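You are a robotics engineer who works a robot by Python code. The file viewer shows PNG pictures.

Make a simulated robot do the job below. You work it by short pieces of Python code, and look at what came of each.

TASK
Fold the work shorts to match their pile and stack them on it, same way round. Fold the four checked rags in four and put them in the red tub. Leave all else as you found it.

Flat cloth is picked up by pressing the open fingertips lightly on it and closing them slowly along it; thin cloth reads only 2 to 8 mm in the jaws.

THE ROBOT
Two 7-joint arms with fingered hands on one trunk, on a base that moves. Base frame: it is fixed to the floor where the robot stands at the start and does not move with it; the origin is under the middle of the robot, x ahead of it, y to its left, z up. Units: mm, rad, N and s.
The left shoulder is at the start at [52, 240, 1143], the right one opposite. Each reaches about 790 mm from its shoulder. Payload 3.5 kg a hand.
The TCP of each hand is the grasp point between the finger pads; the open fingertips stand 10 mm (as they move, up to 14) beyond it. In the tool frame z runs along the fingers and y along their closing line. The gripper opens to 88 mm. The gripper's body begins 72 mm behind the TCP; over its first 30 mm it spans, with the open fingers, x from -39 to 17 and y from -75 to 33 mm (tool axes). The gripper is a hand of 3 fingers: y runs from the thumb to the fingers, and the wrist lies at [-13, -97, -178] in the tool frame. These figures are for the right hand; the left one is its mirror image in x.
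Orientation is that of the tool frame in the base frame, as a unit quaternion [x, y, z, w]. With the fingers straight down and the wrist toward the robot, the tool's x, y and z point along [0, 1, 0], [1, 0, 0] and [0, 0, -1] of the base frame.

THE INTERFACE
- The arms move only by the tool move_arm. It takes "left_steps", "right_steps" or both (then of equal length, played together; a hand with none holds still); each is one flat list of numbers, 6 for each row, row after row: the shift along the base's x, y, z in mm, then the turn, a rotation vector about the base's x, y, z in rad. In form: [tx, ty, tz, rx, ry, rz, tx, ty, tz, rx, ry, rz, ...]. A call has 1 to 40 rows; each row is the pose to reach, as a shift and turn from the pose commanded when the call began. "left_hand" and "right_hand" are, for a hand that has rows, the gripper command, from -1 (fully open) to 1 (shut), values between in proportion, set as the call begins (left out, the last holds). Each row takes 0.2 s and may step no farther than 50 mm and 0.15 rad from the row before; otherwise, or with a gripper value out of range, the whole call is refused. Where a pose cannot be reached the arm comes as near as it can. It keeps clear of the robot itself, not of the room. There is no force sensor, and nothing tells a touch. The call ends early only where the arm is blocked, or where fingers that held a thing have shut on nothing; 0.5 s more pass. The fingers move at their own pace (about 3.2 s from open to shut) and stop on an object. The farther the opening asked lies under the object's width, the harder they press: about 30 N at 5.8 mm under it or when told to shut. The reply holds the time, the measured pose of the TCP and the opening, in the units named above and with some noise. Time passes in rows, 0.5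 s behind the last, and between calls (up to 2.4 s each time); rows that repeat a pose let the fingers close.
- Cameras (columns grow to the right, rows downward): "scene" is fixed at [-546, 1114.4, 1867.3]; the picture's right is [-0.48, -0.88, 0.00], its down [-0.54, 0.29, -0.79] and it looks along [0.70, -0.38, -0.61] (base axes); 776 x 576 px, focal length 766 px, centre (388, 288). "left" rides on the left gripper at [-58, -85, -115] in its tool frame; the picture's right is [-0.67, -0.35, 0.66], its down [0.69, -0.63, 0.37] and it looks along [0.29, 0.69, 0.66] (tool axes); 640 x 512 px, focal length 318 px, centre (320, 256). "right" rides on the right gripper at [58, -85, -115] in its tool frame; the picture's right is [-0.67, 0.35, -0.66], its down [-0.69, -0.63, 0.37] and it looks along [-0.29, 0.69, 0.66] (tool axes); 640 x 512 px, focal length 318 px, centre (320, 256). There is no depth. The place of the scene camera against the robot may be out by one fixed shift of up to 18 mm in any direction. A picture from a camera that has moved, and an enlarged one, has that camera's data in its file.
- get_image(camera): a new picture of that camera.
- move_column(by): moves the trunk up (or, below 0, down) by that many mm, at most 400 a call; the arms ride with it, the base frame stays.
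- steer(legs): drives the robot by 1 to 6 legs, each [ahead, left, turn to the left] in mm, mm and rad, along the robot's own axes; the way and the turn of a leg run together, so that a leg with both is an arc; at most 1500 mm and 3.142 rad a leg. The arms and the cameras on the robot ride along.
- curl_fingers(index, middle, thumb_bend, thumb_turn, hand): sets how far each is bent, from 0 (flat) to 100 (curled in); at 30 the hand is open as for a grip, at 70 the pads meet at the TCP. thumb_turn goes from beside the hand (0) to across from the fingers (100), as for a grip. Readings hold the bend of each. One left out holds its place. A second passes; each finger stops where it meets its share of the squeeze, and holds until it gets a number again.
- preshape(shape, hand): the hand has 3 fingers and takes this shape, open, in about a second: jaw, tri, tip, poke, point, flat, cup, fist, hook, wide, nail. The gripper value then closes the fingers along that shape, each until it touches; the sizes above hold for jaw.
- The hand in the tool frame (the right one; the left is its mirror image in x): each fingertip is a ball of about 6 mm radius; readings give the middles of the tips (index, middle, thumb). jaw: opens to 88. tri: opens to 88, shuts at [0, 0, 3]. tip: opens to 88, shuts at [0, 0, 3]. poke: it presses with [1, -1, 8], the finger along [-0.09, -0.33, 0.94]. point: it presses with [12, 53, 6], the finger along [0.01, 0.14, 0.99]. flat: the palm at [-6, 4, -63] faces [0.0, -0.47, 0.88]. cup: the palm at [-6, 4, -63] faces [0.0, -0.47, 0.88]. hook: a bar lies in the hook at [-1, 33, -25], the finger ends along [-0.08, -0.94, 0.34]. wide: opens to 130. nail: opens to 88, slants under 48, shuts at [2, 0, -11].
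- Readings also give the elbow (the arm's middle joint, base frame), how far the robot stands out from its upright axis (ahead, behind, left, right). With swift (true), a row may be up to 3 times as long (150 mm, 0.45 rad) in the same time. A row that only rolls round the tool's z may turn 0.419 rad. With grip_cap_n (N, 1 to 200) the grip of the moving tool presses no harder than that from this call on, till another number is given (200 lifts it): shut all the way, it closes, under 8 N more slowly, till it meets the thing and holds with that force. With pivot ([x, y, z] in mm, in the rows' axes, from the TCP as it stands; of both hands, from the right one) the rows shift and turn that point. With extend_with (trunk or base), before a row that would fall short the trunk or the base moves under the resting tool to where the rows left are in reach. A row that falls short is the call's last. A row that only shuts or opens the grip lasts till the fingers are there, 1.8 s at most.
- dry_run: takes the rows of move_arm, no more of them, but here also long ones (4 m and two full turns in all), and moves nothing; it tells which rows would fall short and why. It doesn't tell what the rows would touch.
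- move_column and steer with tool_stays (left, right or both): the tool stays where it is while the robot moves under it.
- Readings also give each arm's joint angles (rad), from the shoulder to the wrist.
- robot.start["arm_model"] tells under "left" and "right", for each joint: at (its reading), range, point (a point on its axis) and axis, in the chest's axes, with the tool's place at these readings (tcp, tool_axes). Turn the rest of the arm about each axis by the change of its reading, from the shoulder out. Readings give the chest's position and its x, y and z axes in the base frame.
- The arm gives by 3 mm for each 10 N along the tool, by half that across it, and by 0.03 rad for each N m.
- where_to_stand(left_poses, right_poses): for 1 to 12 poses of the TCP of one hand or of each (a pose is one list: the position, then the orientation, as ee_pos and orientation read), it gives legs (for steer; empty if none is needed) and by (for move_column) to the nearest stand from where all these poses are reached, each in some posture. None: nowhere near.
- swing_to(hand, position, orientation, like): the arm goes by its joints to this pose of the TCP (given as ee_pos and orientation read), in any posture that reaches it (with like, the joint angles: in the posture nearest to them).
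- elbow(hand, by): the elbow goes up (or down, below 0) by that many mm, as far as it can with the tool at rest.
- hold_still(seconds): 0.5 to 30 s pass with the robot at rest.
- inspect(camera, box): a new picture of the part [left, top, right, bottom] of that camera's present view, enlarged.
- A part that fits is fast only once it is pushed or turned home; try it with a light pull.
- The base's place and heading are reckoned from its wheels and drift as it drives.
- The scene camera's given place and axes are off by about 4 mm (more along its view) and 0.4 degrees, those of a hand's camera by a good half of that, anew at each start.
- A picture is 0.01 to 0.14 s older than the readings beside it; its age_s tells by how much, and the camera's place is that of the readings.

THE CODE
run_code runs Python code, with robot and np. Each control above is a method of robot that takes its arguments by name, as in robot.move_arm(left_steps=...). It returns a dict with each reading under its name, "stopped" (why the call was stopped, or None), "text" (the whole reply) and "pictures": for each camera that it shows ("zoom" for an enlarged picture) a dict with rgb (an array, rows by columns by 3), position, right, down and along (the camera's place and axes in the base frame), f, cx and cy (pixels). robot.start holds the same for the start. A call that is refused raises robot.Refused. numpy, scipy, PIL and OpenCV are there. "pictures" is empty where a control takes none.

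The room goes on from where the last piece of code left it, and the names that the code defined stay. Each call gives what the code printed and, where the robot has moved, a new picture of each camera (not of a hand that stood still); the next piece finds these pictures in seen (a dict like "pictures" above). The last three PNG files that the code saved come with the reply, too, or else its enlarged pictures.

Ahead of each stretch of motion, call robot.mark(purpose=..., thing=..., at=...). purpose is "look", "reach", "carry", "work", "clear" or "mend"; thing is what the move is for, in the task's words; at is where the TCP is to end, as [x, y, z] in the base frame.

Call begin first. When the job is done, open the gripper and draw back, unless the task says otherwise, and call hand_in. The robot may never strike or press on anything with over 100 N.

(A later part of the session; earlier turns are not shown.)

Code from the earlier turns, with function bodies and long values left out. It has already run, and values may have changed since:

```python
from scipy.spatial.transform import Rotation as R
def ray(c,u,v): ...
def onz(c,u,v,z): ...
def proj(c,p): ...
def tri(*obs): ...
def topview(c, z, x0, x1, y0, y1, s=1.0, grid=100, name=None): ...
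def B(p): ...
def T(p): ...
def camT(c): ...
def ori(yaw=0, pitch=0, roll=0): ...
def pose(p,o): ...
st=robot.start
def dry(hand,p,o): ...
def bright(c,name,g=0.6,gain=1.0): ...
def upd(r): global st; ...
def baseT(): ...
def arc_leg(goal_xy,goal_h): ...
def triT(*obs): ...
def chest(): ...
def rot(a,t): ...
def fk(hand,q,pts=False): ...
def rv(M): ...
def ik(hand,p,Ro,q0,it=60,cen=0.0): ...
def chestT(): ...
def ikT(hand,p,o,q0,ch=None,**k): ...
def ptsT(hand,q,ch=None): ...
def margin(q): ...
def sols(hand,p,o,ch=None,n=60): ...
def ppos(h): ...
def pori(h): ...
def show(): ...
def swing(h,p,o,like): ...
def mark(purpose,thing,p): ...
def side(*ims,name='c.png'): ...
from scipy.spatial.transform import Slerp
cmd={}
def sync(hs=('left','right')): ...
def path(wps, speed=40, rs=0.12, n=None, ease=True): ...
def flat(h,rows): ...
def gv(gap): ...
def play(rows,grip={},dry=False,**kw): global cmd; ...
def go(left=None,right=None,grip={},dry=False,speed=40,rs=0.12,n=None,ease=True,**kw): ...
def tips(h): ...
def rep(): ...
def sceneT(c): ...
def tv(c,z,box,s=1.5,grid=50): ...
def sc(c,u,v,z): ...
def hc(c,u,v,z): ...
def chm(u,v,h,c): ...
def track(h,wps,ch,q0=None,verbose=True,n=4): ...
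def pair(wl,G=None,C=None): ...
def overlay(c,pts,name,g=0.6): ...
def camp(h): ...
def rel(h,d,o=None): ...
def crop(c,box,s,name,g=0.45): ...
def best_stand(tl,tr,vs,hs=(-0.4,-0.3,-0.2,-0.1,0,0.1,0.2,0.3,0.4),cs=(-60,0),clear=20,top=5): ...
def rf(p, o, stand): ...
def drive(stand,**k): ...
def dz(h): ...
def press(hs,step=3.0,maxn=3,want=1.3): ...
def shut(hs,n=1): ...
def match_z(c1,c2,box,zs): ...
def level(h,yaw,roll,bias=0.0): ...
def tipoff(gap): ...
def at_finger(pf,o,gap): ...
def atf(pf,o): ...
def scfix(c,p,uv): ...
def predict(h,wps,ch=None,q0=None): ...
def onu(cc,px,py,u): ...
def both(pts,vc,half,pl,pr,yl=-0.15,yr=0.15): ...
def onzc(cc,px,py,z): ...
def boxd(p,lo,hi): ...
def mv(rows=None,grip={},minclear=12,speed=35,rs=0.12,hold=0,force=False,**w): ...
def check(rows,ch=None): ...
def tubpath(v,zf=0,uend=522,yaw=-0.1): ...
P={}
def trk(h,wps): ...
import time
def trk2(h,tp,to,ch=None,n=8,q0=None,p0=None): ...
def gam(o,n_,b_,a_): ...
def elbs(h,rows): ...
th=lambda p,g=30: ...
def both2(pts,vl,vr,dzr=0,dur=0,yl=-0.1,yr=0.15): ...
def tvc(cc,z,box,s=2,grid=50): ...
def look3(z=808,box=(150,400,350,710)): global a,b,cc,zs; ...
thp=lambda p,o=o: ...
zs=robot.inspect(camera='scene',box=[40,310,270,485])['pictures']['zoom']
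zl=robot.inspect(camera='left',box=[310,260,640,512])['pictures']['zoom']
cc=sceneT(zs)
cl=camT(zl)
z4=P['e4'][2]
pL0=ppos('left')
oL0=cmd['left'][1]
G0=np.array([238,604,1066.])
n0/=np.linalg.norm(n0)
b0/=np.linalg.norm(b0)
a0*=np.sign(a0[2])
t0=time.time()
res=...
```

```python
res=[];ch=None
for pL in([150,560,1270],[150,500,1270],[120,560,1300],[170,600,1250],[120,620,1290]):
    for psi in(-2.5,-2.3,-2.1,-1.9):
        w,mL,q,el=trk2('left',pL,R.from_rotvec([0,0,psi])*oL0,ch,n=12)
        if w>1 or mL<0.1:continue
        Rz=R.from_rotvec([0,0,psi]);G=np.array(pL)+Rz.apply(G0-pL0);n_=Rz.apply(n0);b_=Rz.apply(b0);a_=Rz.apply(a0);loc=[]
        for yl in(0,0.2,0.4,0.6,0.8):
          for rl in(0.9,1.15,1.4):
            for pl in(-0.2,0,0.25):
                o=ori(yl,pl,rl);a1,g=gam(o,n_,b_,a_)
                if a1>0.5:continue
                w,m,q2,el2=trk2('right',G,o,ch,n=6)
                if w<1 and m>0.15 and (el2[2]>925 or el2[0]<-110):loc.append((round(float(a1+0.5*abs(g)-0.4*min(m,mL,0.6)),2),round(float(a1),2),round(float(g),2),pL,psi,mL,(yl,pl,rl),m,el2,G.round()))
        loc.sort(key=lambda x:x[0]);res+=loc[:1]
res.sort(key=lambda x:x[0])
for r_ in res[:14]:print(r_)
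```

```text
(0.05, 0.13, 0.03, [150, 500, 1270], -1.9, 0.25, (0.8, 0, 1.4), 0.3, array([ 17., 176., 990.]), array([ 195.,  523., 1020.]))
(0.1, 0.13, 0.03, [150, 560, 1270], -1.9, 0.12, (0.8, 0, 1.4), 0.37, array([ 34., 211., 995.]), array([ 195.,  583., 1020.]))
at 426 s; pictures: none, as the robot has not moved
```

```python
psi=-1.9;Rz=R.from_rotvec([0,0,psi]);pL=np.array([150,510,1275.]);G=pL+Rz.apply(G0-pL0);oR=ori(0.75,0,1.4);pre=G-85*oR.as_matrix()[:,2];print(G,pre)
mark('reach','grey checked rag',G)
Sl=Slerp([0,1],R.concatenate([oL0,Rz*oL0]));So=Slerp([0,1],R.concatenate([cmd['right'][1],oR]))
ok=mv(left=[([195,540,1292],Sl(0.5)),(pL,Rz*oL0)],right=[([255,385,1075],So(0.55)),(pre,oR)],grip={'right':gv(34)},rs=0.115)
rep();print(st['left_fingertips'],T(st['right_elbow']))
zs=robot.inspect(camera='scene',box=[150,340,380,515])['pictures']['zoom'];bright(zs,'a.png',0.55)
b=robot.get_image(camera='right')['pictures']['right'];bright(b,'b.png',0.55)
```

```text
[ 195.19  532.51 1025.  ] [ 252.28  471.23 1039.45]
[(251, 'left', 'elbow', 'shelf', 17), (29, 'right', 'wrist', 'shelf', 16)] every row is in reach
left  {'left': (array([ 1.75,  0.69, -0.59,  1.38,  2.69, -1.79,  0.07]), array([  77.,  828., 1226.])), 'right': (array([ 1.12,  0.69, -0.72,  1.14,  2.86, -1.41,  0.46]), array([  39.,  161., 1043.]))}
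left cmd z 1275.0 dev [-0.4  0.4 -0.2] gap 0.0 [71.0, 71.0, 70.0, 100.0] tips z [1271.9 1269.7 1271.8] rot [-2. -1.  1.]
right cmd z 1039.4 dev [-0.1  0.5  0.1] gap 33.9 [55.0, 55.0, 55.0, 100.0] tips z [1044.3 1029.3 1039.1] rot [ 6.  2. -3.]
[[-5.5, 0.6, 3.2], [9.6, 0.4, 5.5], [3.0, -1.4, 2.7]] [  31.59  178.33 1015.  ]
at 433 s; pictures: scene, right, left, a.png, b.png
```

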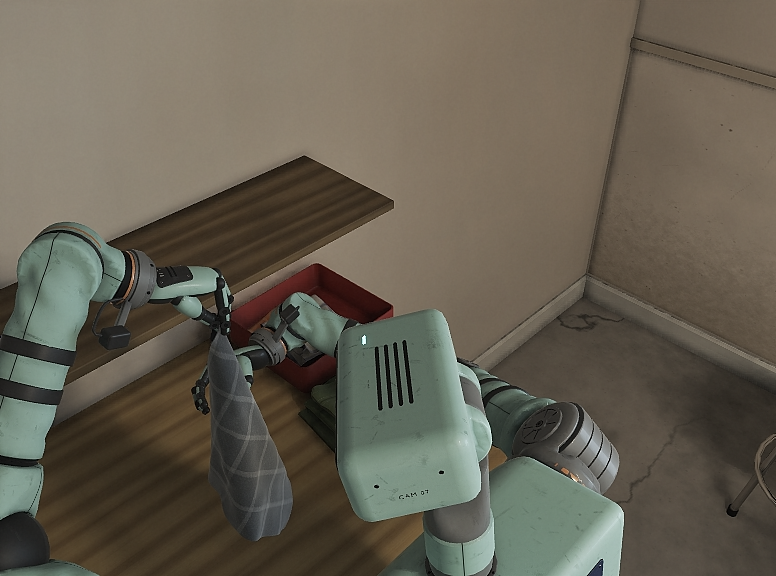

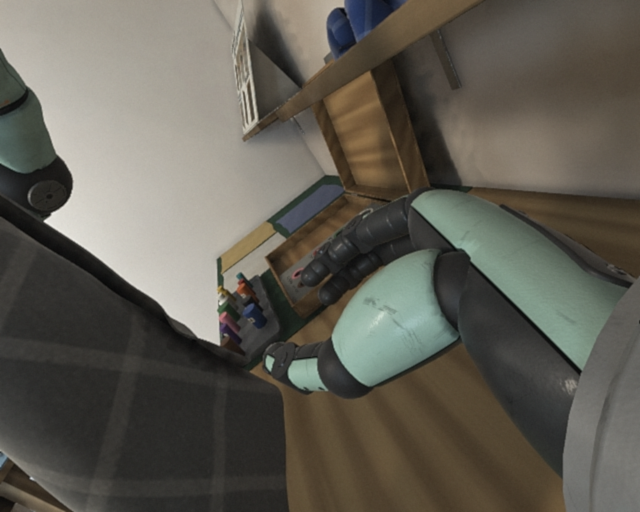

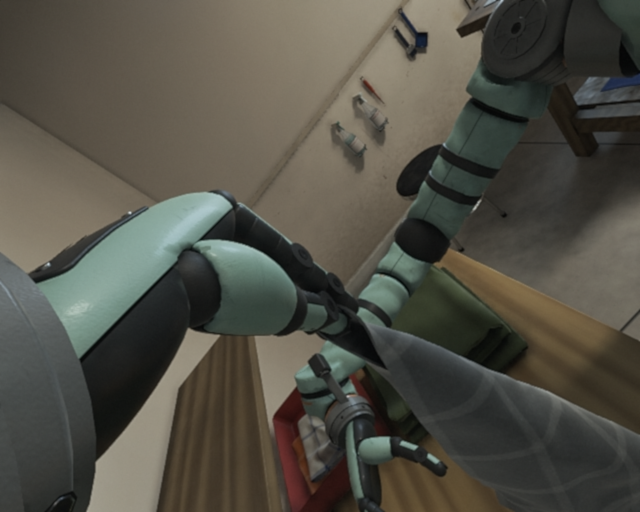

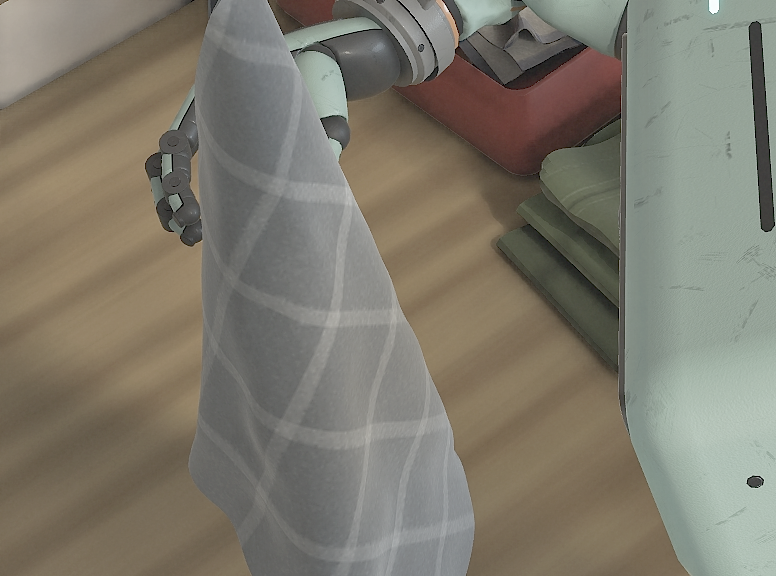

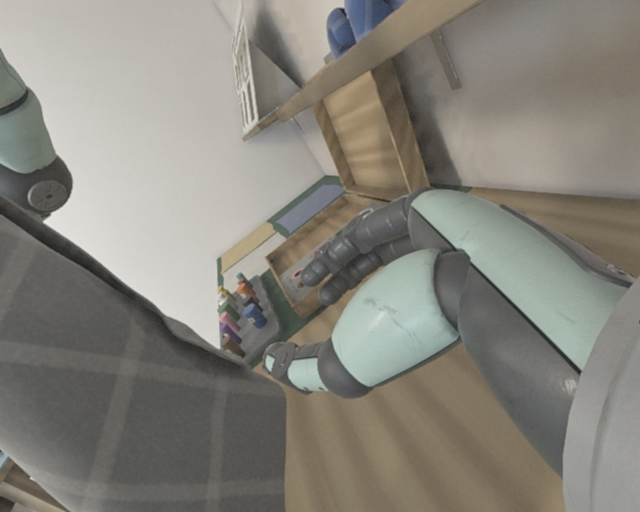

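```python
zr=robot.inspect(camera='right',box=[100,250,320,426])['pictures']['zoom'];bright(zr,'a.png',0.45,1.25)
zr2=robot.inspect(camera='right',box=[0,170,240,362])['pictures']['zoom'];bright(zr2,'b.png',0.45,1.25)
zl=robot.inspect(camera='left',box=[330,300,640,512])['pictures']['zoom'];bright(zl,'c.png',0.5,1.1)
print(tips('right').round(1),camT(zr)['position'].round())
```

```text
[[ 266.8  489.8 1044.3]
 [ 268.3  488.8 1029.3]
 [ 234.2  458.1 1039.1]] [ 260.  338. 1116.]
at 433 s; pictures: a.png, b.png, c.png
```

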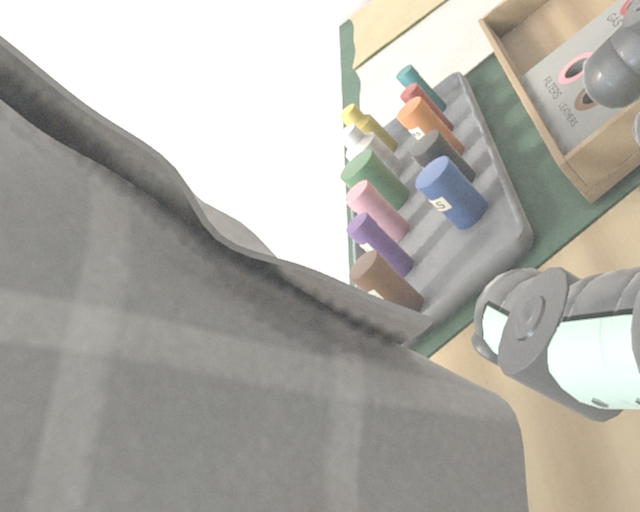

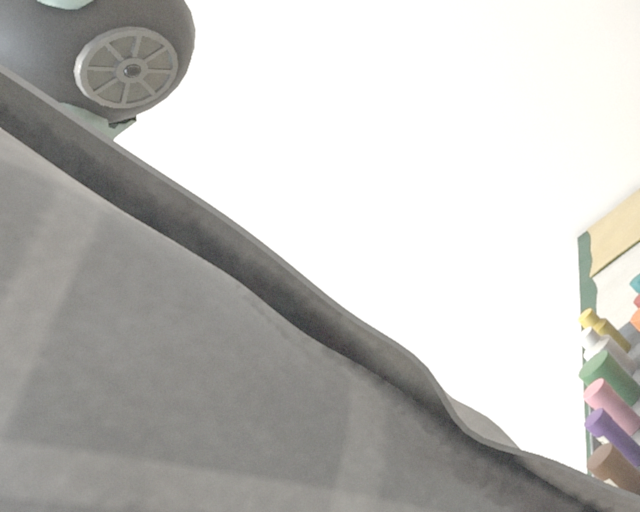

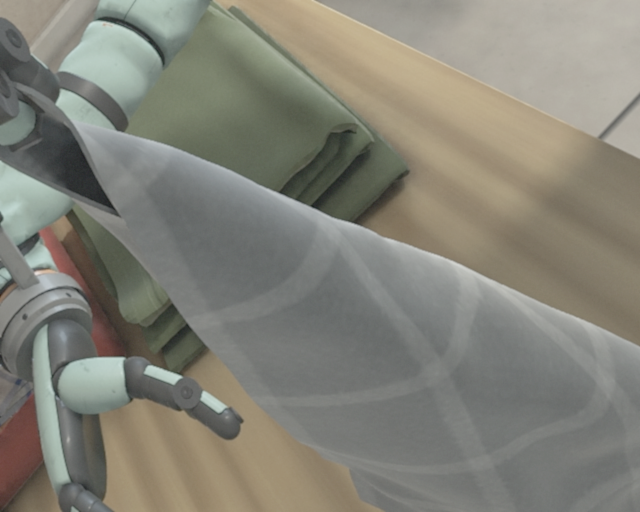

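```python
cr=camT(zr);cl=camT(zl)
print('pred',pL+Rz.apply(np.array([244,621,1055.])-pL0),pL+Rz.apply(np.array([243,610,1100.])-pL0))
for z in(1008,1014,1020):print('E',onz(cr,431,320,z).round(1),'inner',onz(cr,403,345,z).round(1),'e5',onz(cr,215,238,z+45).round(1),'mid',onz(cr,330,281,z+20).round(1))
for p in[(350,467),(358,490),(365,502),(385,511),(320,452),(300,440)]:print(p,tri((cr,431,320),(cl,*p)),tri((cr,215,238),(cl,*p)))
```

```text
pred [ 209.34  521.34 1014.  ] [ 199.25  525.84 1059.  ]
E [ 200.7  530.9 1008. ] inner [ 192.6  530.2 1008. ] e5 [ 179.1  538.9 1053. ] mid [ 188.9  539.  1028. ]
E [ 204.   520.1 1014. ] inner [ 196.3  519.5 1014. ] e5 [ 186.8  519.6 1059. ] mid [ 193.7  525.2 1034. ]
E [ 207.3  509.3 1020. ] inner [ 200.1  508.8 1020. ] e5 [ 194.6  500.4 1065. ] mid [ 198.6  511.4 1040. ]
(350, 467) (array([ 206.8,  500.2, 1024.2]), [3.2, 3.2]) (array([ 192. ,  513.4, 1061.4]), [2.5, 2.5])
(358, 490) (array([ 208.1,  505.5, 1022. ]), [0.4, 0.4]) (array([ 192.8,  518.3, 1060.5]), [5.1, 5.1])
(365, 502) (array([ 208.2,  508.8, 1020.5]), [0.7, 0.7]) (array([ 192.7,  521.4, 1059.8]), [6.2, 6.2])
(385, 511) (array([ 205.7,  514.2, 1017.3]), [0.1, 0.1]) (array([ 190.1,  526.5, 1058.1]), [5.6, 5.6])
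(320, 452) (array([ 210.6,  491.2, 1029.5]), [2.2, 2.2]) (array([ 196.2,  504.7, 1064.3]), [3.1, 3.1])
(300, 440) (array([ 213. ,  484.6, 1033.2]), [1.8, 1.8]) (array([ 198.9,  498.2, 1066.3]), [3.2, 3.2])
at 433 s; pictures: none, as the robot has not moved
```

```python
zr0=zr;oR=ori(0.72,0,1.45);tt=np.array(st['right_fingertips'][2])
thp=lambda p,o=oR:(np.array(p,float)-o.apply(tt),o)
ok=mv(right=[thp([213,492,1030])],speed=16)
rep();print(tips('right').round(1))
zr=robot.inspect(camera='right',box=[120,230,380,438])['pictures']['zoom'];bright(zr,'a.png',0.45,1.25)
zl=robot.inspect(camera='left',box=[420,412,560,512])['pictures']['zoom'];bright(zl,'c.png',0.5,1.1)
```

```text
left cmd z 1275.0 dev [ 0.2  0.1 -0.2] gap 0.0 [71.0, 71.0, 70.0, 100.0] tips z [1271.9 1269.7 1271.8] rot [-2. -1.  1.]
right cmd z 1030.3 dev [0.1 0.5 0.2] gap 33.9 [55.0, 55.0, 55.0, 100.0] tips z [1035.4 1020.3 1030.2] rot [ 2.  0. -2.]
[[ 246.8  523.1 1035.4]
 [ 247.8  522.6 1020.3]
 [ 213.1  492.5 1030.2]]
at 434 s; pictures: scene, right, a.png, c.png
```

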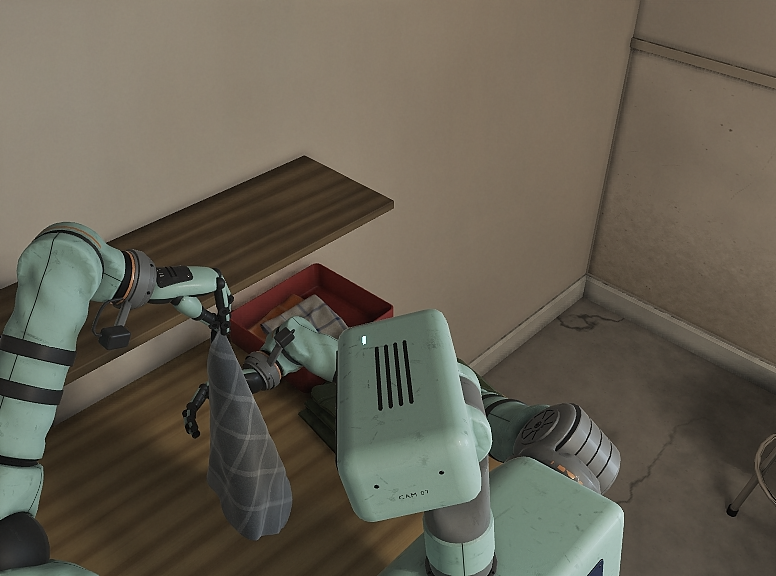

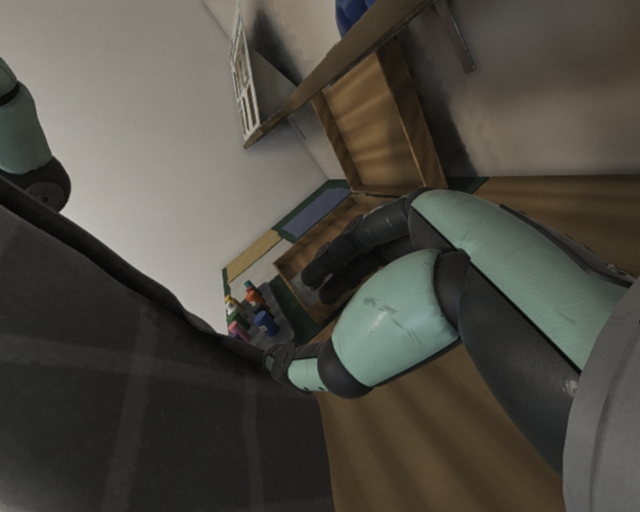

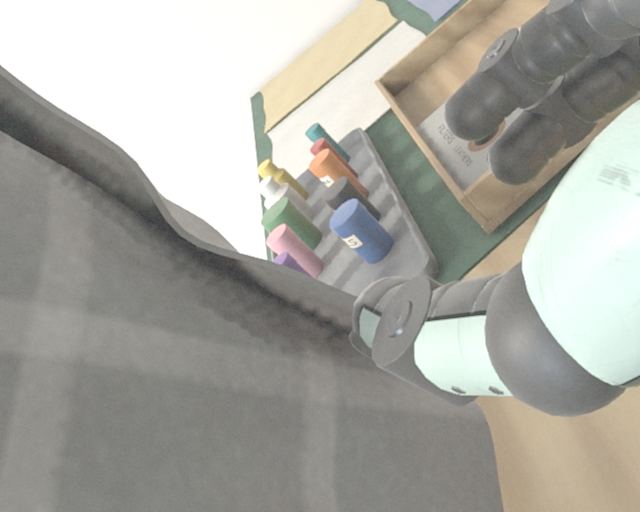

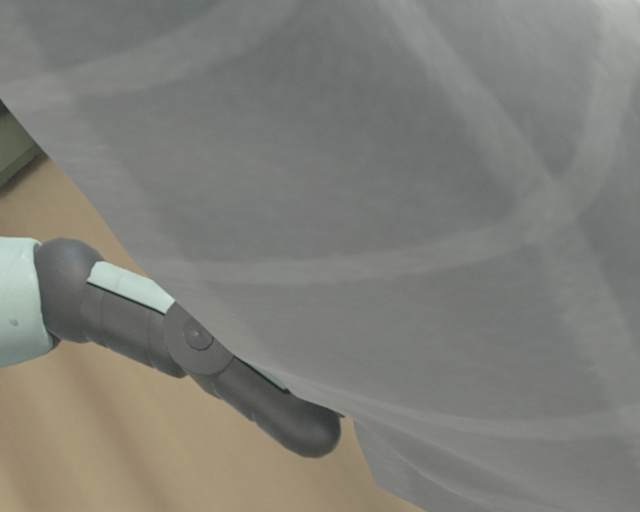

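```python
cl=camT(zl);c0=camT(zr0);c1=camT(zr)
print('E',tri((c0,431,320),(cl,377,487)))
print('e5',tri((c0,215,238),(c1,185,236)),tri((c0,175,165),(c1,135,160)))
for p in[(353,418),(365,452)]:
    for q_ in[(260,256),(330,281),(380,300)]:print(p,q_,tri((c0,*q_),(cl,*p)))
print('thumb in left cam',onz(cl,315,428,1030).round(1),'bottom edge',onz(cl,420,511,1012).round(1))
```

```text
E (array([ 209.7,  506.9, 1021.9]), [1.6, 1.6])
e5 (array([ 199.5,  488.6, 1068.1]), [0.6, 0.6]) (array([ 199.3,  500.4, 1079.2]), [0.3, 0.3])
(353, 418) (260, 256) (array([ 196.1,  510.2, 1054.1]), [2.3, 2.3])
(353, 418) (330, 281) (array([ 200.9,  506.1, 1042.4]), [0.4, 0.4])
(353, 418) (380, 300) (array([ 204.4,  503. , 1033.7]), [0.9, 0.9])
(365, 452) (260, 256) (array([ 196.7,  513.6, 1053.4]), [4.1, 4.1])
(365, 452) (330, 281) (array([ 201.6,  509.6, 1041.4]), [2.2, 2.2])
(365, 452) (380, 300) (array([ 205.2,  506.5, 1032.5]), [1.0, 1.0])
thumb in left cam [ 211.5  498.1 1030. ] bottom edge [ 210.2  510.4 1012. ]
at 434 s; pictures: none, as the robot has not moved
```

```python
ok=mv(right=[thp([205.5,487,1033]),thp([196,498,1034]),thp([186,510,1035])],speed=9)
rep();print(tips('right').round(1))
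zr=robot.inspect(camera='right',box=[150,220,410,428])['pictures']['zoom'];bright(zr,'a.png',0.45,1.25)
zl=robot.inspect(camera='left',box=[420,412,560,512])['pictures']['zoom'];bright(zl,'c.png',0.5,1.1)
zs=robot.inspect(camera='scene',box=[170,390,290,480])['pictures']['zoom'];bright(zs,'b.png',0.55)
```

```text
left cmd z 1275.0 dev [ 0.3  0.2 -0.3] gap 0.0 [71.0, 71.0, 70.0, 100.0] tips z [1271.8 1269.6 1271.7] rot [-2. -1.  1.]
right cmd z 1035.3 dev [-0.2  0.2 -0.2] gap 33.9 [55.0, 55.0, 55.0, 100.0] tips z [1039.9 1024.9 1034.8] rot [-0.  0. -1.]
[[ 219.4  540.9 1039.9]
 [ 220.5  540.3 1024.9]
 [ 185.8  510.2 1034.8]]
at 438 s; pictures: scene, right, a.png, c.png, b.png
```

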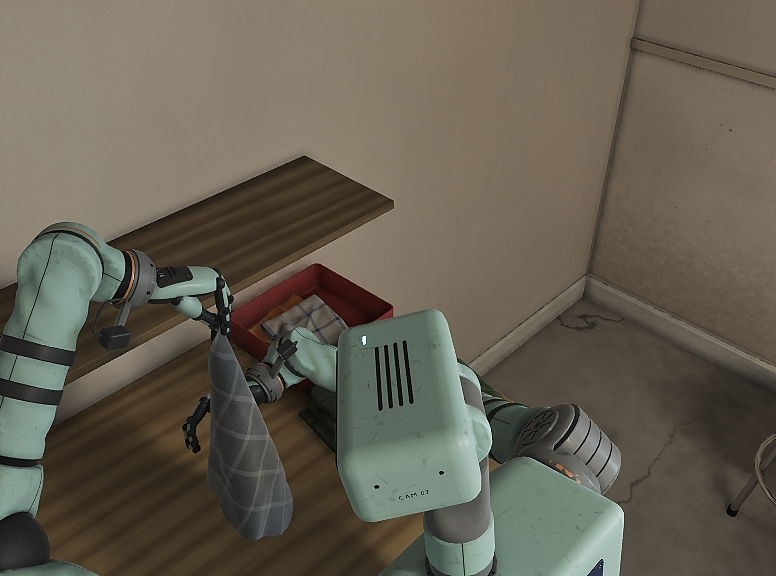

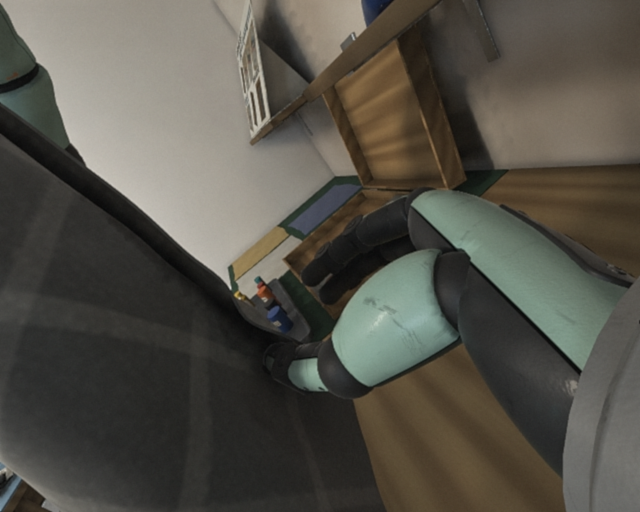

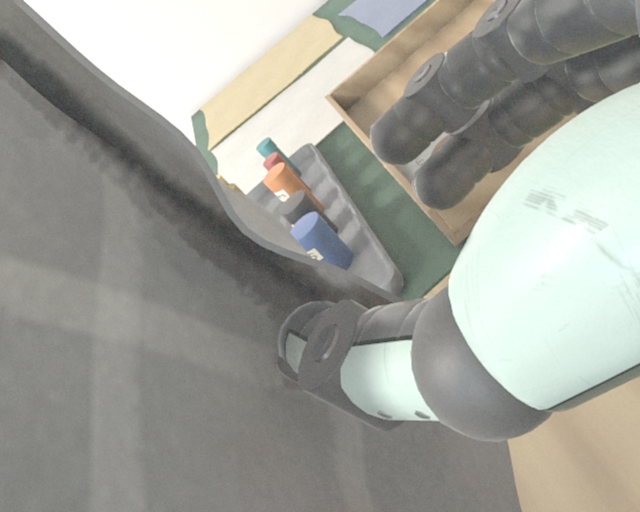

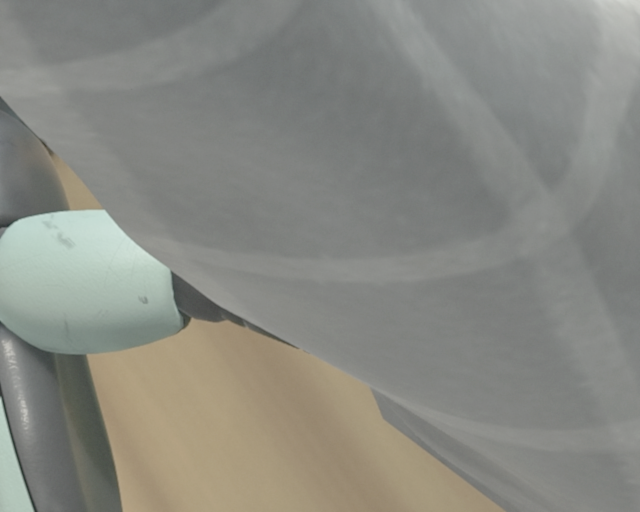

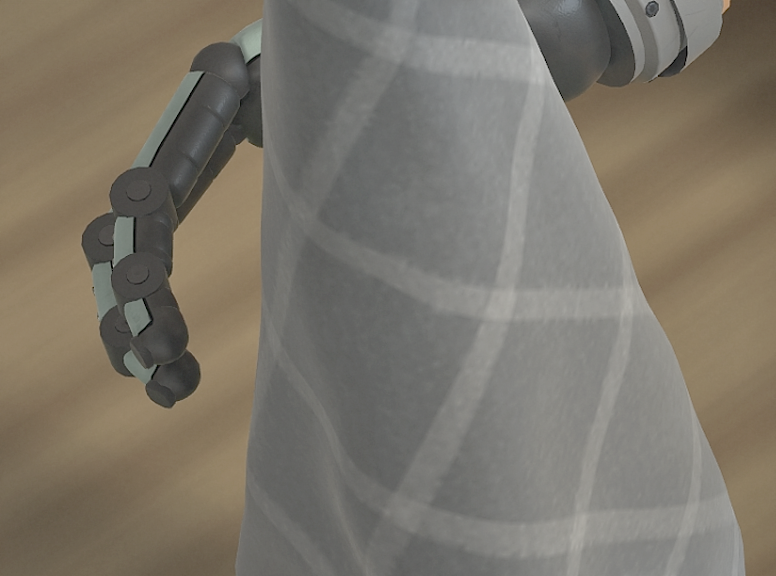

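```python
cl=camT(zl);c1=camT(zr)
for p in[(400,298),(420,306),(440,314)]:print(tri((c1,*p),(cl,384,420)))
for p in[(300,262),(340,275),(370,286)]:print(p,tri((c1,*p),(cl,372,388)))
print([onz(cl,*p,z).round(1) for p,z in[((384,420),1022),((500,507),1012),((440,460),1017)]])
print(ppos('right'))
```

```text
(array([ 199.4,  505.9, 1033. ]), [0.0, 0.0])
(array([ 200.7,  504.6, 1029.7]), [0.4, 0.4])
(array([ 201.9,  503.4, 1026.5]), [0.9, 0.9])
(300, 262) (array([ 192.4,  508.2, 1049.9]), [1.0, 1.0])
(340, 275) (array([ 194.8,  506. , 1044. ]), [0.1, 0.1])
(370, 286) (array([ 196.6,  504.2, 1039.4]), [0.8, 0.8])
[array([ 202.1,  501.5, 1022. ]), array([ 198.1,  517.9, 1012. ]), array([ 199.9,  509.4, 1017. ])]
[ 204.24  523.34 1035.1 ]
at 438 s; pictures: none, as the robot has not moved
```

```python
d=np.array([-0.65,0.75,0])*4.5+[0,0,3]-np.array([0.75,0.66,0])*3
go(right=[rel('right',d)],grip={'right':1},n=2,ease=False)
shut(['right']);rep();print(st['right_fingertips'])
zr=robot.inspect(camera='right',box=[150,220,410,428])['pictures']['zoom'];bright(zr,'a.png',0.45,1.25)
zl=robot.inspect(camera='left',box=[420,412,560,512])['pictures']['zoom'];bright(zl,'c.png',0.5,1.1)
```

```text
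left cmd z 1275.0 dev [ 0.2  0.1 -0.2] gap 0.0 [71.0, 71.0, 70.0, 100.0] tips z [1271.9 1269.7 1271.8] rot [-2. -1.  1.]
right cmd z 1038.3 dev [ 0.3  0.4 -0.3] gap 0.0 [66.0, 71.0, 70.0, 100.0] tips z [1041.7 1027.6 1037.3] rot [ 2.  0. -2.]
[[4.2, 5.9, 4.4], [-9.9, 0.8, 5.1], [-0.3, -8.6, 3.6]]
at 441 s; pictures: scene, right, a.png, c.png
```

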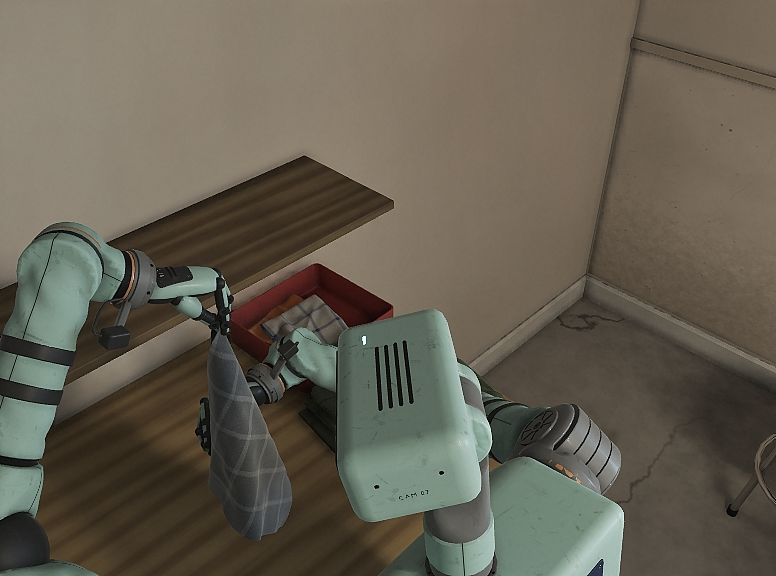

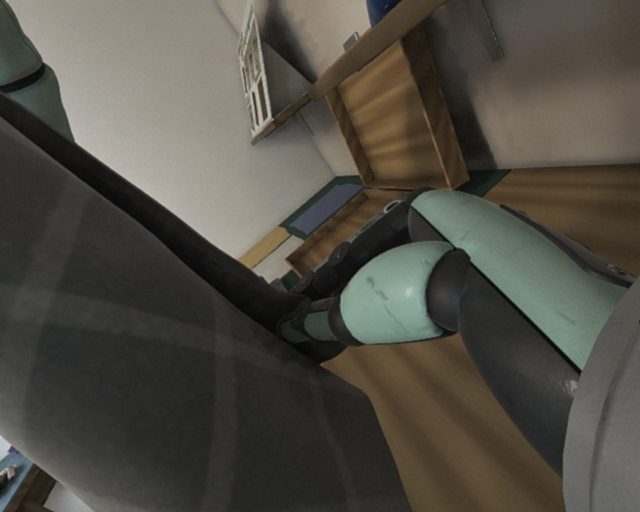

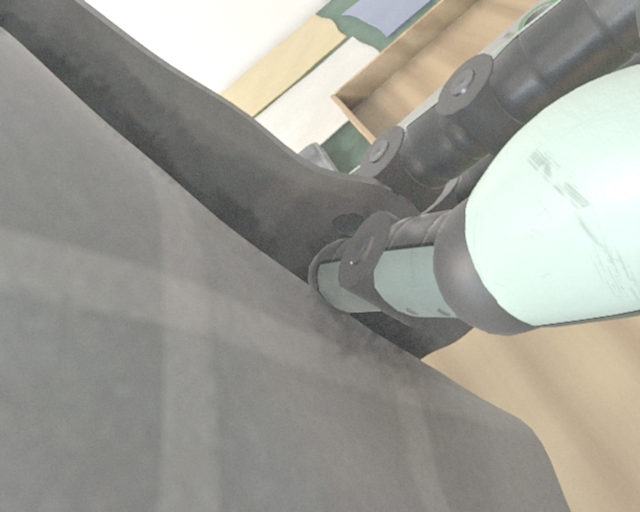

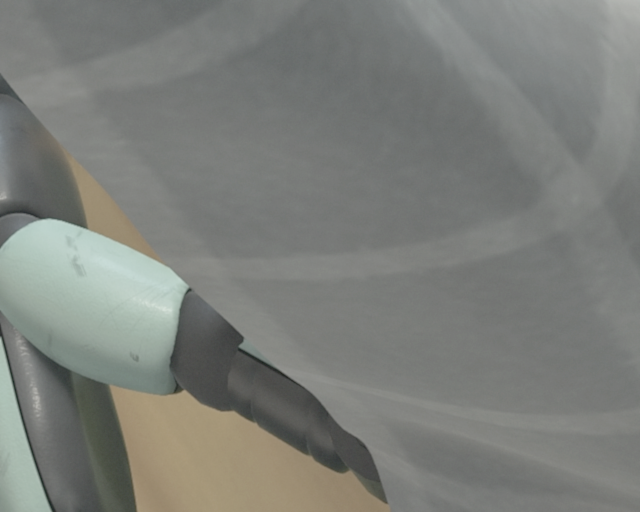

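```python
mark('work','grey checked rag',[240,430,1230])
oRf=ori(0.1,0.25,0);So=Slerp([0,1],R.concatenate([cmd['right'][1],oRf]))
rows=path(dict(right=[([240,455,1090],So(0.35)),([245,430,1170],So(0.75)),([240,440,1245],oRf)],left=[([150,560,1255],cmd['left'][1]),([160,620,1200],cmd['left'][1]),([175,645,1140],cmd['left'][1])]),32,0.125)
print([round(np.linalg.norm(a[0]-b[0])) for a,b in zip(rows['left'],rows['right'])])
ok=mv(rows)
rep();print(st['left_fingertips'],st['right_fingertips'],st['left_joint angles'])
zs=robot.inspect(camera='scene',box=[60,270,380,510])['pictures']['zoom'];bright(zs,'a.png',0.55)
```

```text
[238, 230, 225, 221, 217, 213, 210, 208, 207, 208, 210, 213, 220, 231, 239]
dev right [-0.1  3.5 -1.5]
left cmd z 1140.0 dev [-0.4 -0.4  0.8] gap 0.0 [71.0, 70.0, 70.0, 100.0] tips z [1137.9 1137.1 1139. ] rot [-7. -5. -2.]
right cmd z 1245.0 dev [-0.1  3.5 -1.5] gap 0.0 [67.0, 71.0, 70.0, 100.0] tips z [1240.  1238.8 1238.5] rot [-7.  4.  0.]
[[-5.5, 0.6, 3.2], [10.4, 1.8, 4.5], [3.5, 0.2, 2.0]] [[5.9, 3.9, 4.6], [-9.9, 0.8, 5.1], [0.5, -7.3, 3.3]] [1.274, 0.934, -0.452, 1.616, 2.742, -1.861, -0.166]
at 445 s; pictures: scene, right, left, a.png
```

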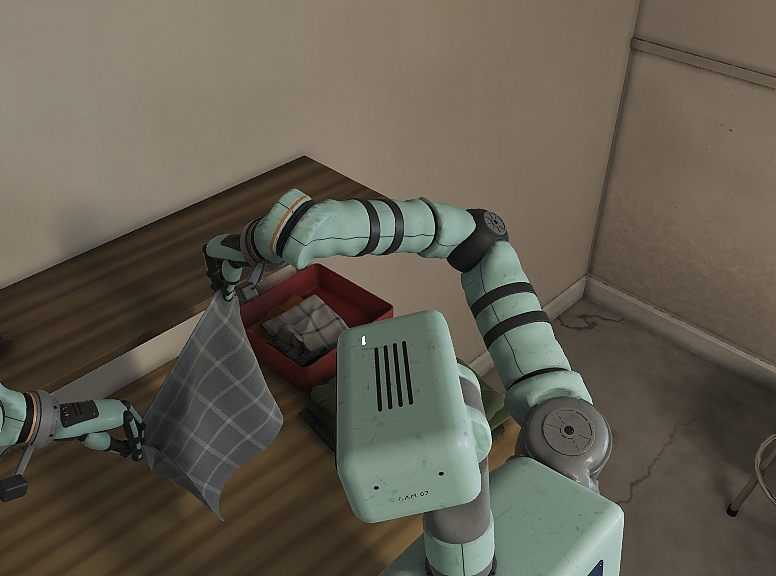

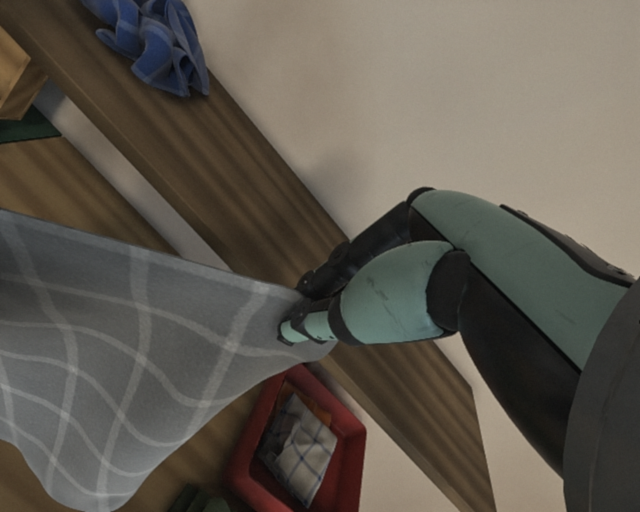

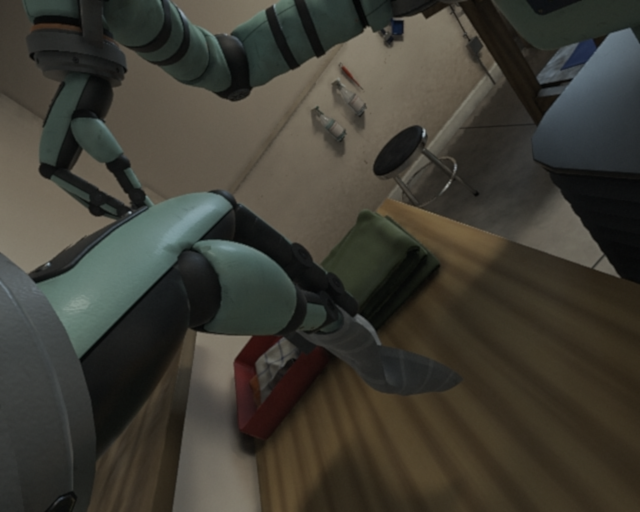

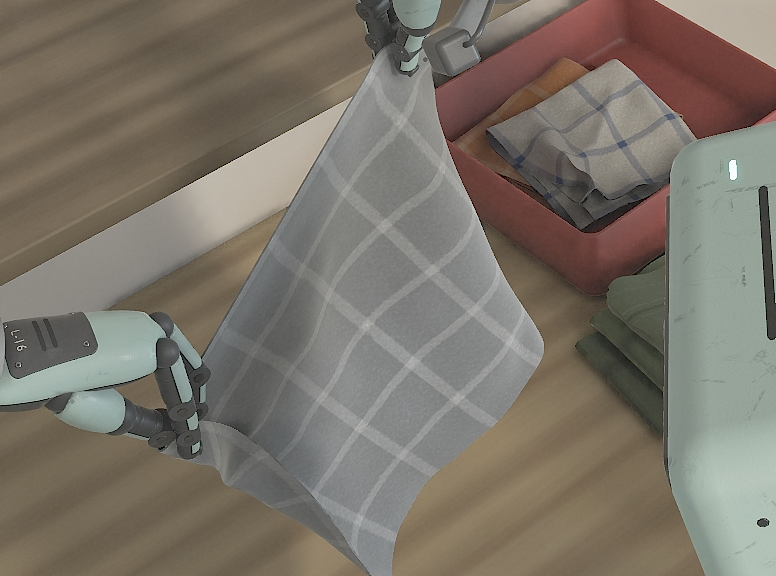

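```python
mark('clear','grey checked rag',[170,690,1130])
oL=cmd['left'][1]
ok=mv(left=[([185,620,1110],oL)],right=[([245,455,1262],oRf)],grip={'left':gv(34)},speed=14)
ok=mv(left=[([178,650,1135],R.from_rotvec([0,0,0.25])*oL),([180,690,1130],ori(-0.9,0.3,-0.2))],right=[([255,470,1285],oRf),([265,490,1310],ori(0.1,0.25,-0.15))],hold=2,speed=25)
rep();print(st['right_fingertips'])
zs=robot.inspect(camera='scene',box=[70,250,370,475])['pictures']['zoom'];bright(zs,'a.png',0.55)
```

```text
left cmd z 1130.0 dev [ 0.1  1.1 -0.7] gap 35.4 [55.0, 55.0, 53.0, 100.0] tips z [1133.6 1130.9 1121.1] rot [-1. -0.  3.]
right cmd z 1310.0 dev [ 0.3  0.9 -0.1] gap 0.0 [67.0, 71.0, 70.0, 100.0] tips z [1305.9 1306.6 1304.9] rot [-0.  1. -4.]
[[4.9, 4.0, 4.5], [-9.9, 0.8, 5.1], [0.5, -7.3, 3.3]]
at 453 s; pictures: scene, right, left, a.png
```

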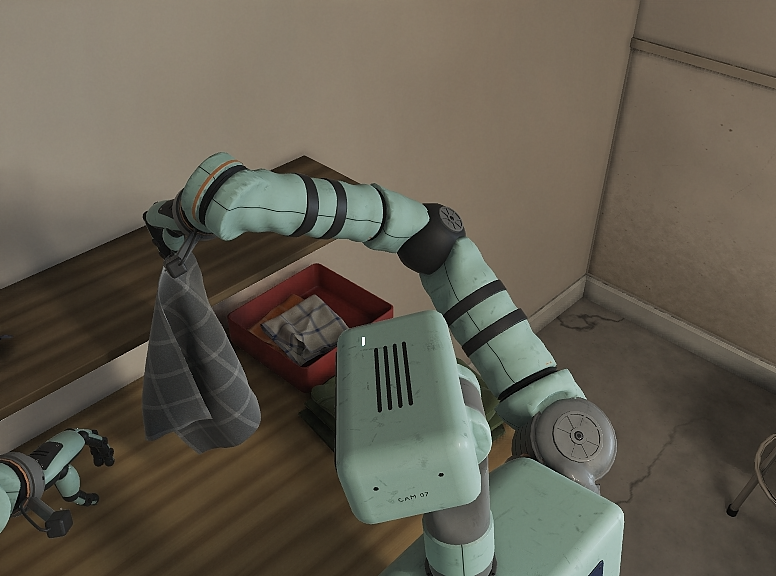

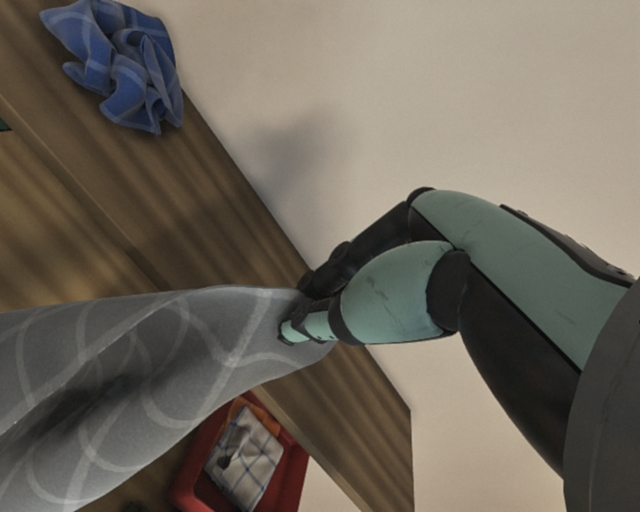

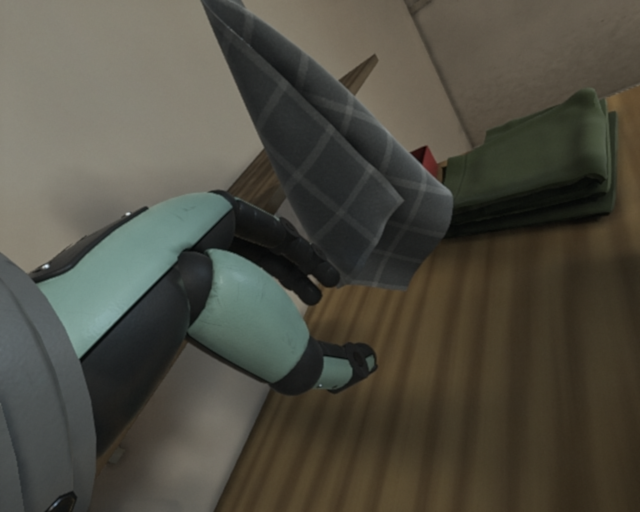

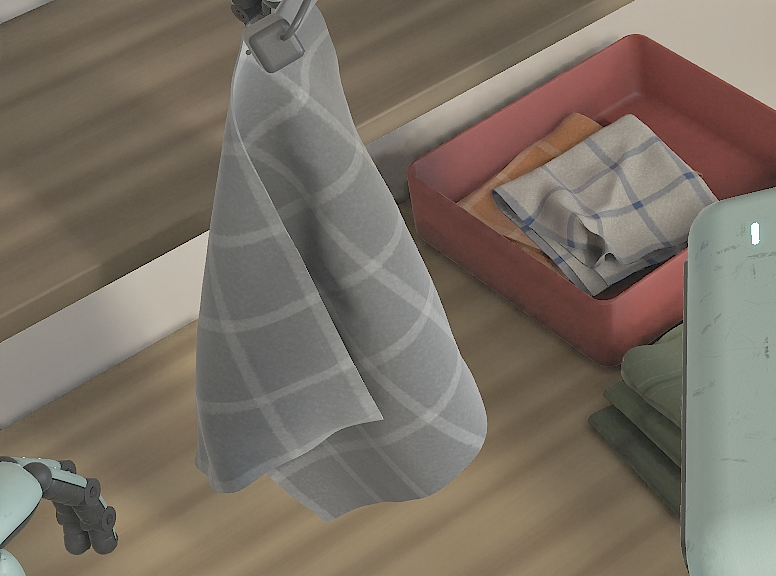

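```python
zl=robot.inspect(camera='left',box=[250,100,480,300])['pictures']['zoom'];bright(zl,'a.png',0.5,1.1)
cc,e=scfix(zs,tips('left')[0],(103,541));print(e)
cl=camT(seen['left']);P['A'],er=tri((cc,383,420),(cl,403,202));print(P['A'],er)
```

```text
[ 5.53 -6.81  6.81]
[ 225.9  495.6 1056. ] [2.0, 2.0]
at 456 s; pictures: a.png
```

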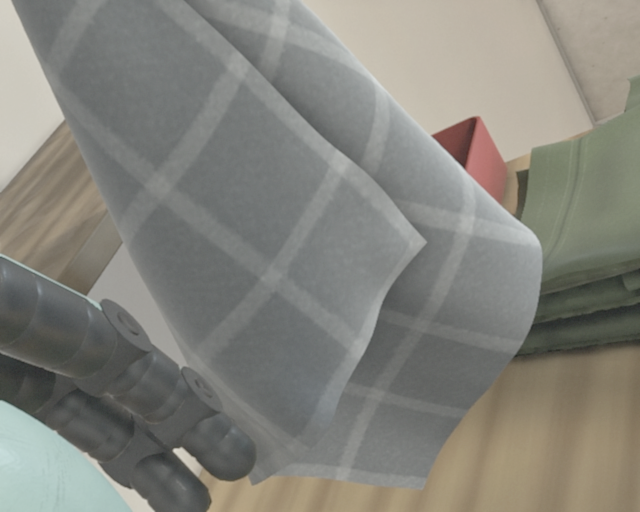

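```python
cl=camT(zl)
for k,(a_,b_) in {'A':((383,420),(426,242)),'e5':((350,365),(340,165)),'e4':((315,298),(237,68)),'m5':((265,403),(271,276)),'m4':((236,329),(157,186)),'m6':((295,452),(362,347))}.items():
    P[k],er=tri((cc,*a_),(cl,*b_));print(k,P[k],er)
a0=P['e5']-P['A'];a0/=np.linalg.norm(a0);b0=P['m6']-P['A'];b0-=a0*(a0@b0);b0/=np.linalg.norm(b0);n0=np.cross(a0,b0);G0=P['A']+16*a0+17*b0;print(a0,b0,n0,G0)
pR0=ppos('right');oR0=cmd['right'][1];res=[]
for pR in([280,480,1310],[280,540,1310],[290,440,1290],[250,500,1300]):
    for psi in(-1.1,-0.95,-0.8,-0.65):
        w,mR,q,el=trk2('right',pR,R.from_rotvec([0,0,psi])*oR0)
        if w>1 or mR<0.15:continue
        Rz=R.from_rotvec([0,0,psi]);G=np.array(pR)+Rz.apply(G0-pR0);n_=Rz.apply(n0);b_=Rz.apply(b0);a_=Rz.apply(a0);loc=[]
        for yl in(1.0,1.25,1.5,1.75):
          for rl in(-0.95,-1.2,-1.45):
            for pl in(0.2,0.4,0.6):
                o=ori(yl,pl,rl);a1,g=gam(o,n_,b_,a_)
                if a1>0.9 or g<-0.5:continue
                w,m,q,el=trk2('left',G,o,n=7)
                if w<1 and m>0.15 and (el[2]>915 or el[0]<-100):loc.append((round(float(a1+0.5*abs(g-0.1)-min(m,mR)),2),round(float(a1),2),round(float(g),2),pR,psi,mR,(yl,pl,rl),m,el,G.round()))
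        loc.sort(key=lambda x:x[0]);res+=loc[:1]
res.sort(key=lambda x:x[0])
for r_ in res[:10]:print(r_)
```

```text
A [ 216.1  500.4 1066.4] [2.4, 2.4]
e5 [ 222.6  510.3 1113.7] [1.0, 1.0]
e4 [ 230.3  518.2 1163.6] [0.8, 0.8]
m5 [ 241.6  554.4 1104.7] [0.8, 0.8]
m4 [ 254.6  555.6 1152.1] [1.9, 1.9]
m6 [ 237.4  545.  1058.7] [2.2, 2.2]
[0.13 0.2  0.97] [ 0.42  0.88 -0.24] [-0.9   0.44  0.03] [ 225.3   518.56 1077.83]
(0.31, 0.38, -0.09, [290, 440, 1290], -1.1, 0.24, (1.25, 0.2, -1.2), 0.16, array([-36., 643., 938.]), array([ 297.,  488., 1058.]))
(0.36, 0.51, -0.07, [280, 480, 1310], -0.95, 0.32, (1.25, 0.2, -1.2), 0.24, array([-34., 669., 927.]), array([ 279.,  529., 1078.]))
(0.36, 0.44, -0.07, [250, 500, 1300], -0.95, 0.16, (1.5, 0.4, -1.2), 0.17, array([-57., 651., 918.]), array([ 249.,  549., 1068.]))
(0.44, 0.56, -0.06, [280, 540, 1310], -0.65, 0.51, (1.5, 0.2, -1.2), 0.2, array([-47., 661., 920.]), array([ 265.,  586., 1078.]))
(0.44, 0.51, -0.07, [290, 440, 1290], -0.95, 0.4, (1.25, 0.2, -1.2), 0.16, array([-40., 643., 935.]), array([ 289.,  489., 1058.]))
(0.48, 0.72, 0.02, [280, 480, 1310], -0.8, 0.47, (1.25, 0.4, -1.2), 0.28, array([-38., 680., 920.]), array([ 272.,  528., 1078.]))
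(0.54, 0.66, 0.2, [250, 500, 1300], -0.8, 0.34, (1.25, 0.2, -1.45), 0.17, array([-119.,  668.,  878.]), array([ 242.,  548., 1068.]))
(0.57, 0.72, 0.02, [290, 440, 1290], -0.8, 0.52, (1.25, 0.4, -1.2), 0.19, array([-43., 652., 928.]), array([ 282.,  488., 1058.]))
(0.59, 0.76, 0.05, [280, 480, 1310], -0.65, 0.51, (1.5, 0.6, -1.2), 0.19, array([-38., 650., 933.]), array([ 265.,  526., 1078.]))
(0.67, 0.76, 0.3, [250, 500, 1300], -0.65, 0.44, (1.5, 0.6, -1.45), 0.19, array([-106.,  671.,  883.]), array([ 235.,  546., 1068.]))
at 456 s; pictures: none, as the robot has not moved
```

```python
psi=-0.95;Rz=R.from_rotvec([0,0,psi]);pR=np.array([280,490,1315.]);G=pR+Rz.apply(G0-pR0);oL=ori(1.3,0.35,-1.25);pre=G-70*oL.as_matrix()[:,2];print(G,pre)
Sr=Slerp([0,1],R.concatenate([oR0,Rz*oR0]))
mark('reach','grey checked rag',G)
rows=path(dict(right=[([272,490,1313],Sr(0.4)),([278,490,1315],Sr(0.8)),(pR,Rz*oR0)],left=[([185,660,1125],ori(-0.1,0.4,-0.6)),([200,595,1110],ori(0.65,0.5,-1.1)),(pre,oL)]),35,0.135)
print(len(rows['left']),elbs('left',rows['left'])[::3].tolist())
ok=mv(rows,grip={'left':gv(38)},minclear=30)
rep();print(st['left_joint angles'],T(st['left_elbow']),tips('left').round(1))
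zl=robot.inspect(camera='left',box=[330,230,600,446])['pictures']['zoom'];bright(zl,'a.png',0.5,1.1)
zs=robot.inspect(camera='scene',box=[90,320,260,447])['pictures']['zoom'];bright(zs,'b.png',0.55)
```

```text
[ 279.25  538.6  1082.93] [ 213.21  549.07 1103.66]
17 [[-52.0, 1016.0, 1125.0], [-76.0, 1030.0, 1126.0], [-65.0, 1021.0, 1103.0], [-23.0, 954.0, 1016.0], [-6.0, 841.0, 946.0], [-14.0, 728.0, 927.0]]
[(252, 'right', 'knuckle', 'shelf', 6), (21, 'left', 'elbow', 'bottles', 12)] right hand would fall short: row 17 (row 17: the arm would meet the robot's body; short by 0.0 mm and 0.07 rad; the last pose is in reach with the trunk moved by 50.0 mm; with extend_with the robot looks for a place from which the rows are in reach)
left  {'right': (array([ 2.42,  0.06, -1.55,  0.2 ,  2.22, -2.58,  2.16]), array([  -3.,  452., 1323.])), 'left': (array([ 0.86,  0.01, -0.78,  2.03, -0.17, -2.35,  2.75]), array([-17., 711., 928.]))}
NOT MOVED
left cmd z 1130.0 dev [ 0.1  1.1 -0.7] gap 35.4 [55.0, 55.0, 53.0, 100.0] tips z [1133.6 1130.9 1121.1] rot [-1. -0.  3.]
right cmd z 1310.0 dev [ 0.3  0.9 -0.1] gap 0.0 [67.0, 71.0, 70.0, 100.0] tips z [1305.9 1306.6 1304.9] rot [-0.  1. -4.]
[1.005, 1.251, -0.323, 2.004, 2.183, -1.316, 0.442] [ -48.92 1013.99 1128.  ] [[ 189.8  670.1 1133.6]
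 [ 202.1  679.4 1130.9]
 [ 165.2  708.4 1121.1]]
at 457 s; pictures: scene, a.png, b.png
```

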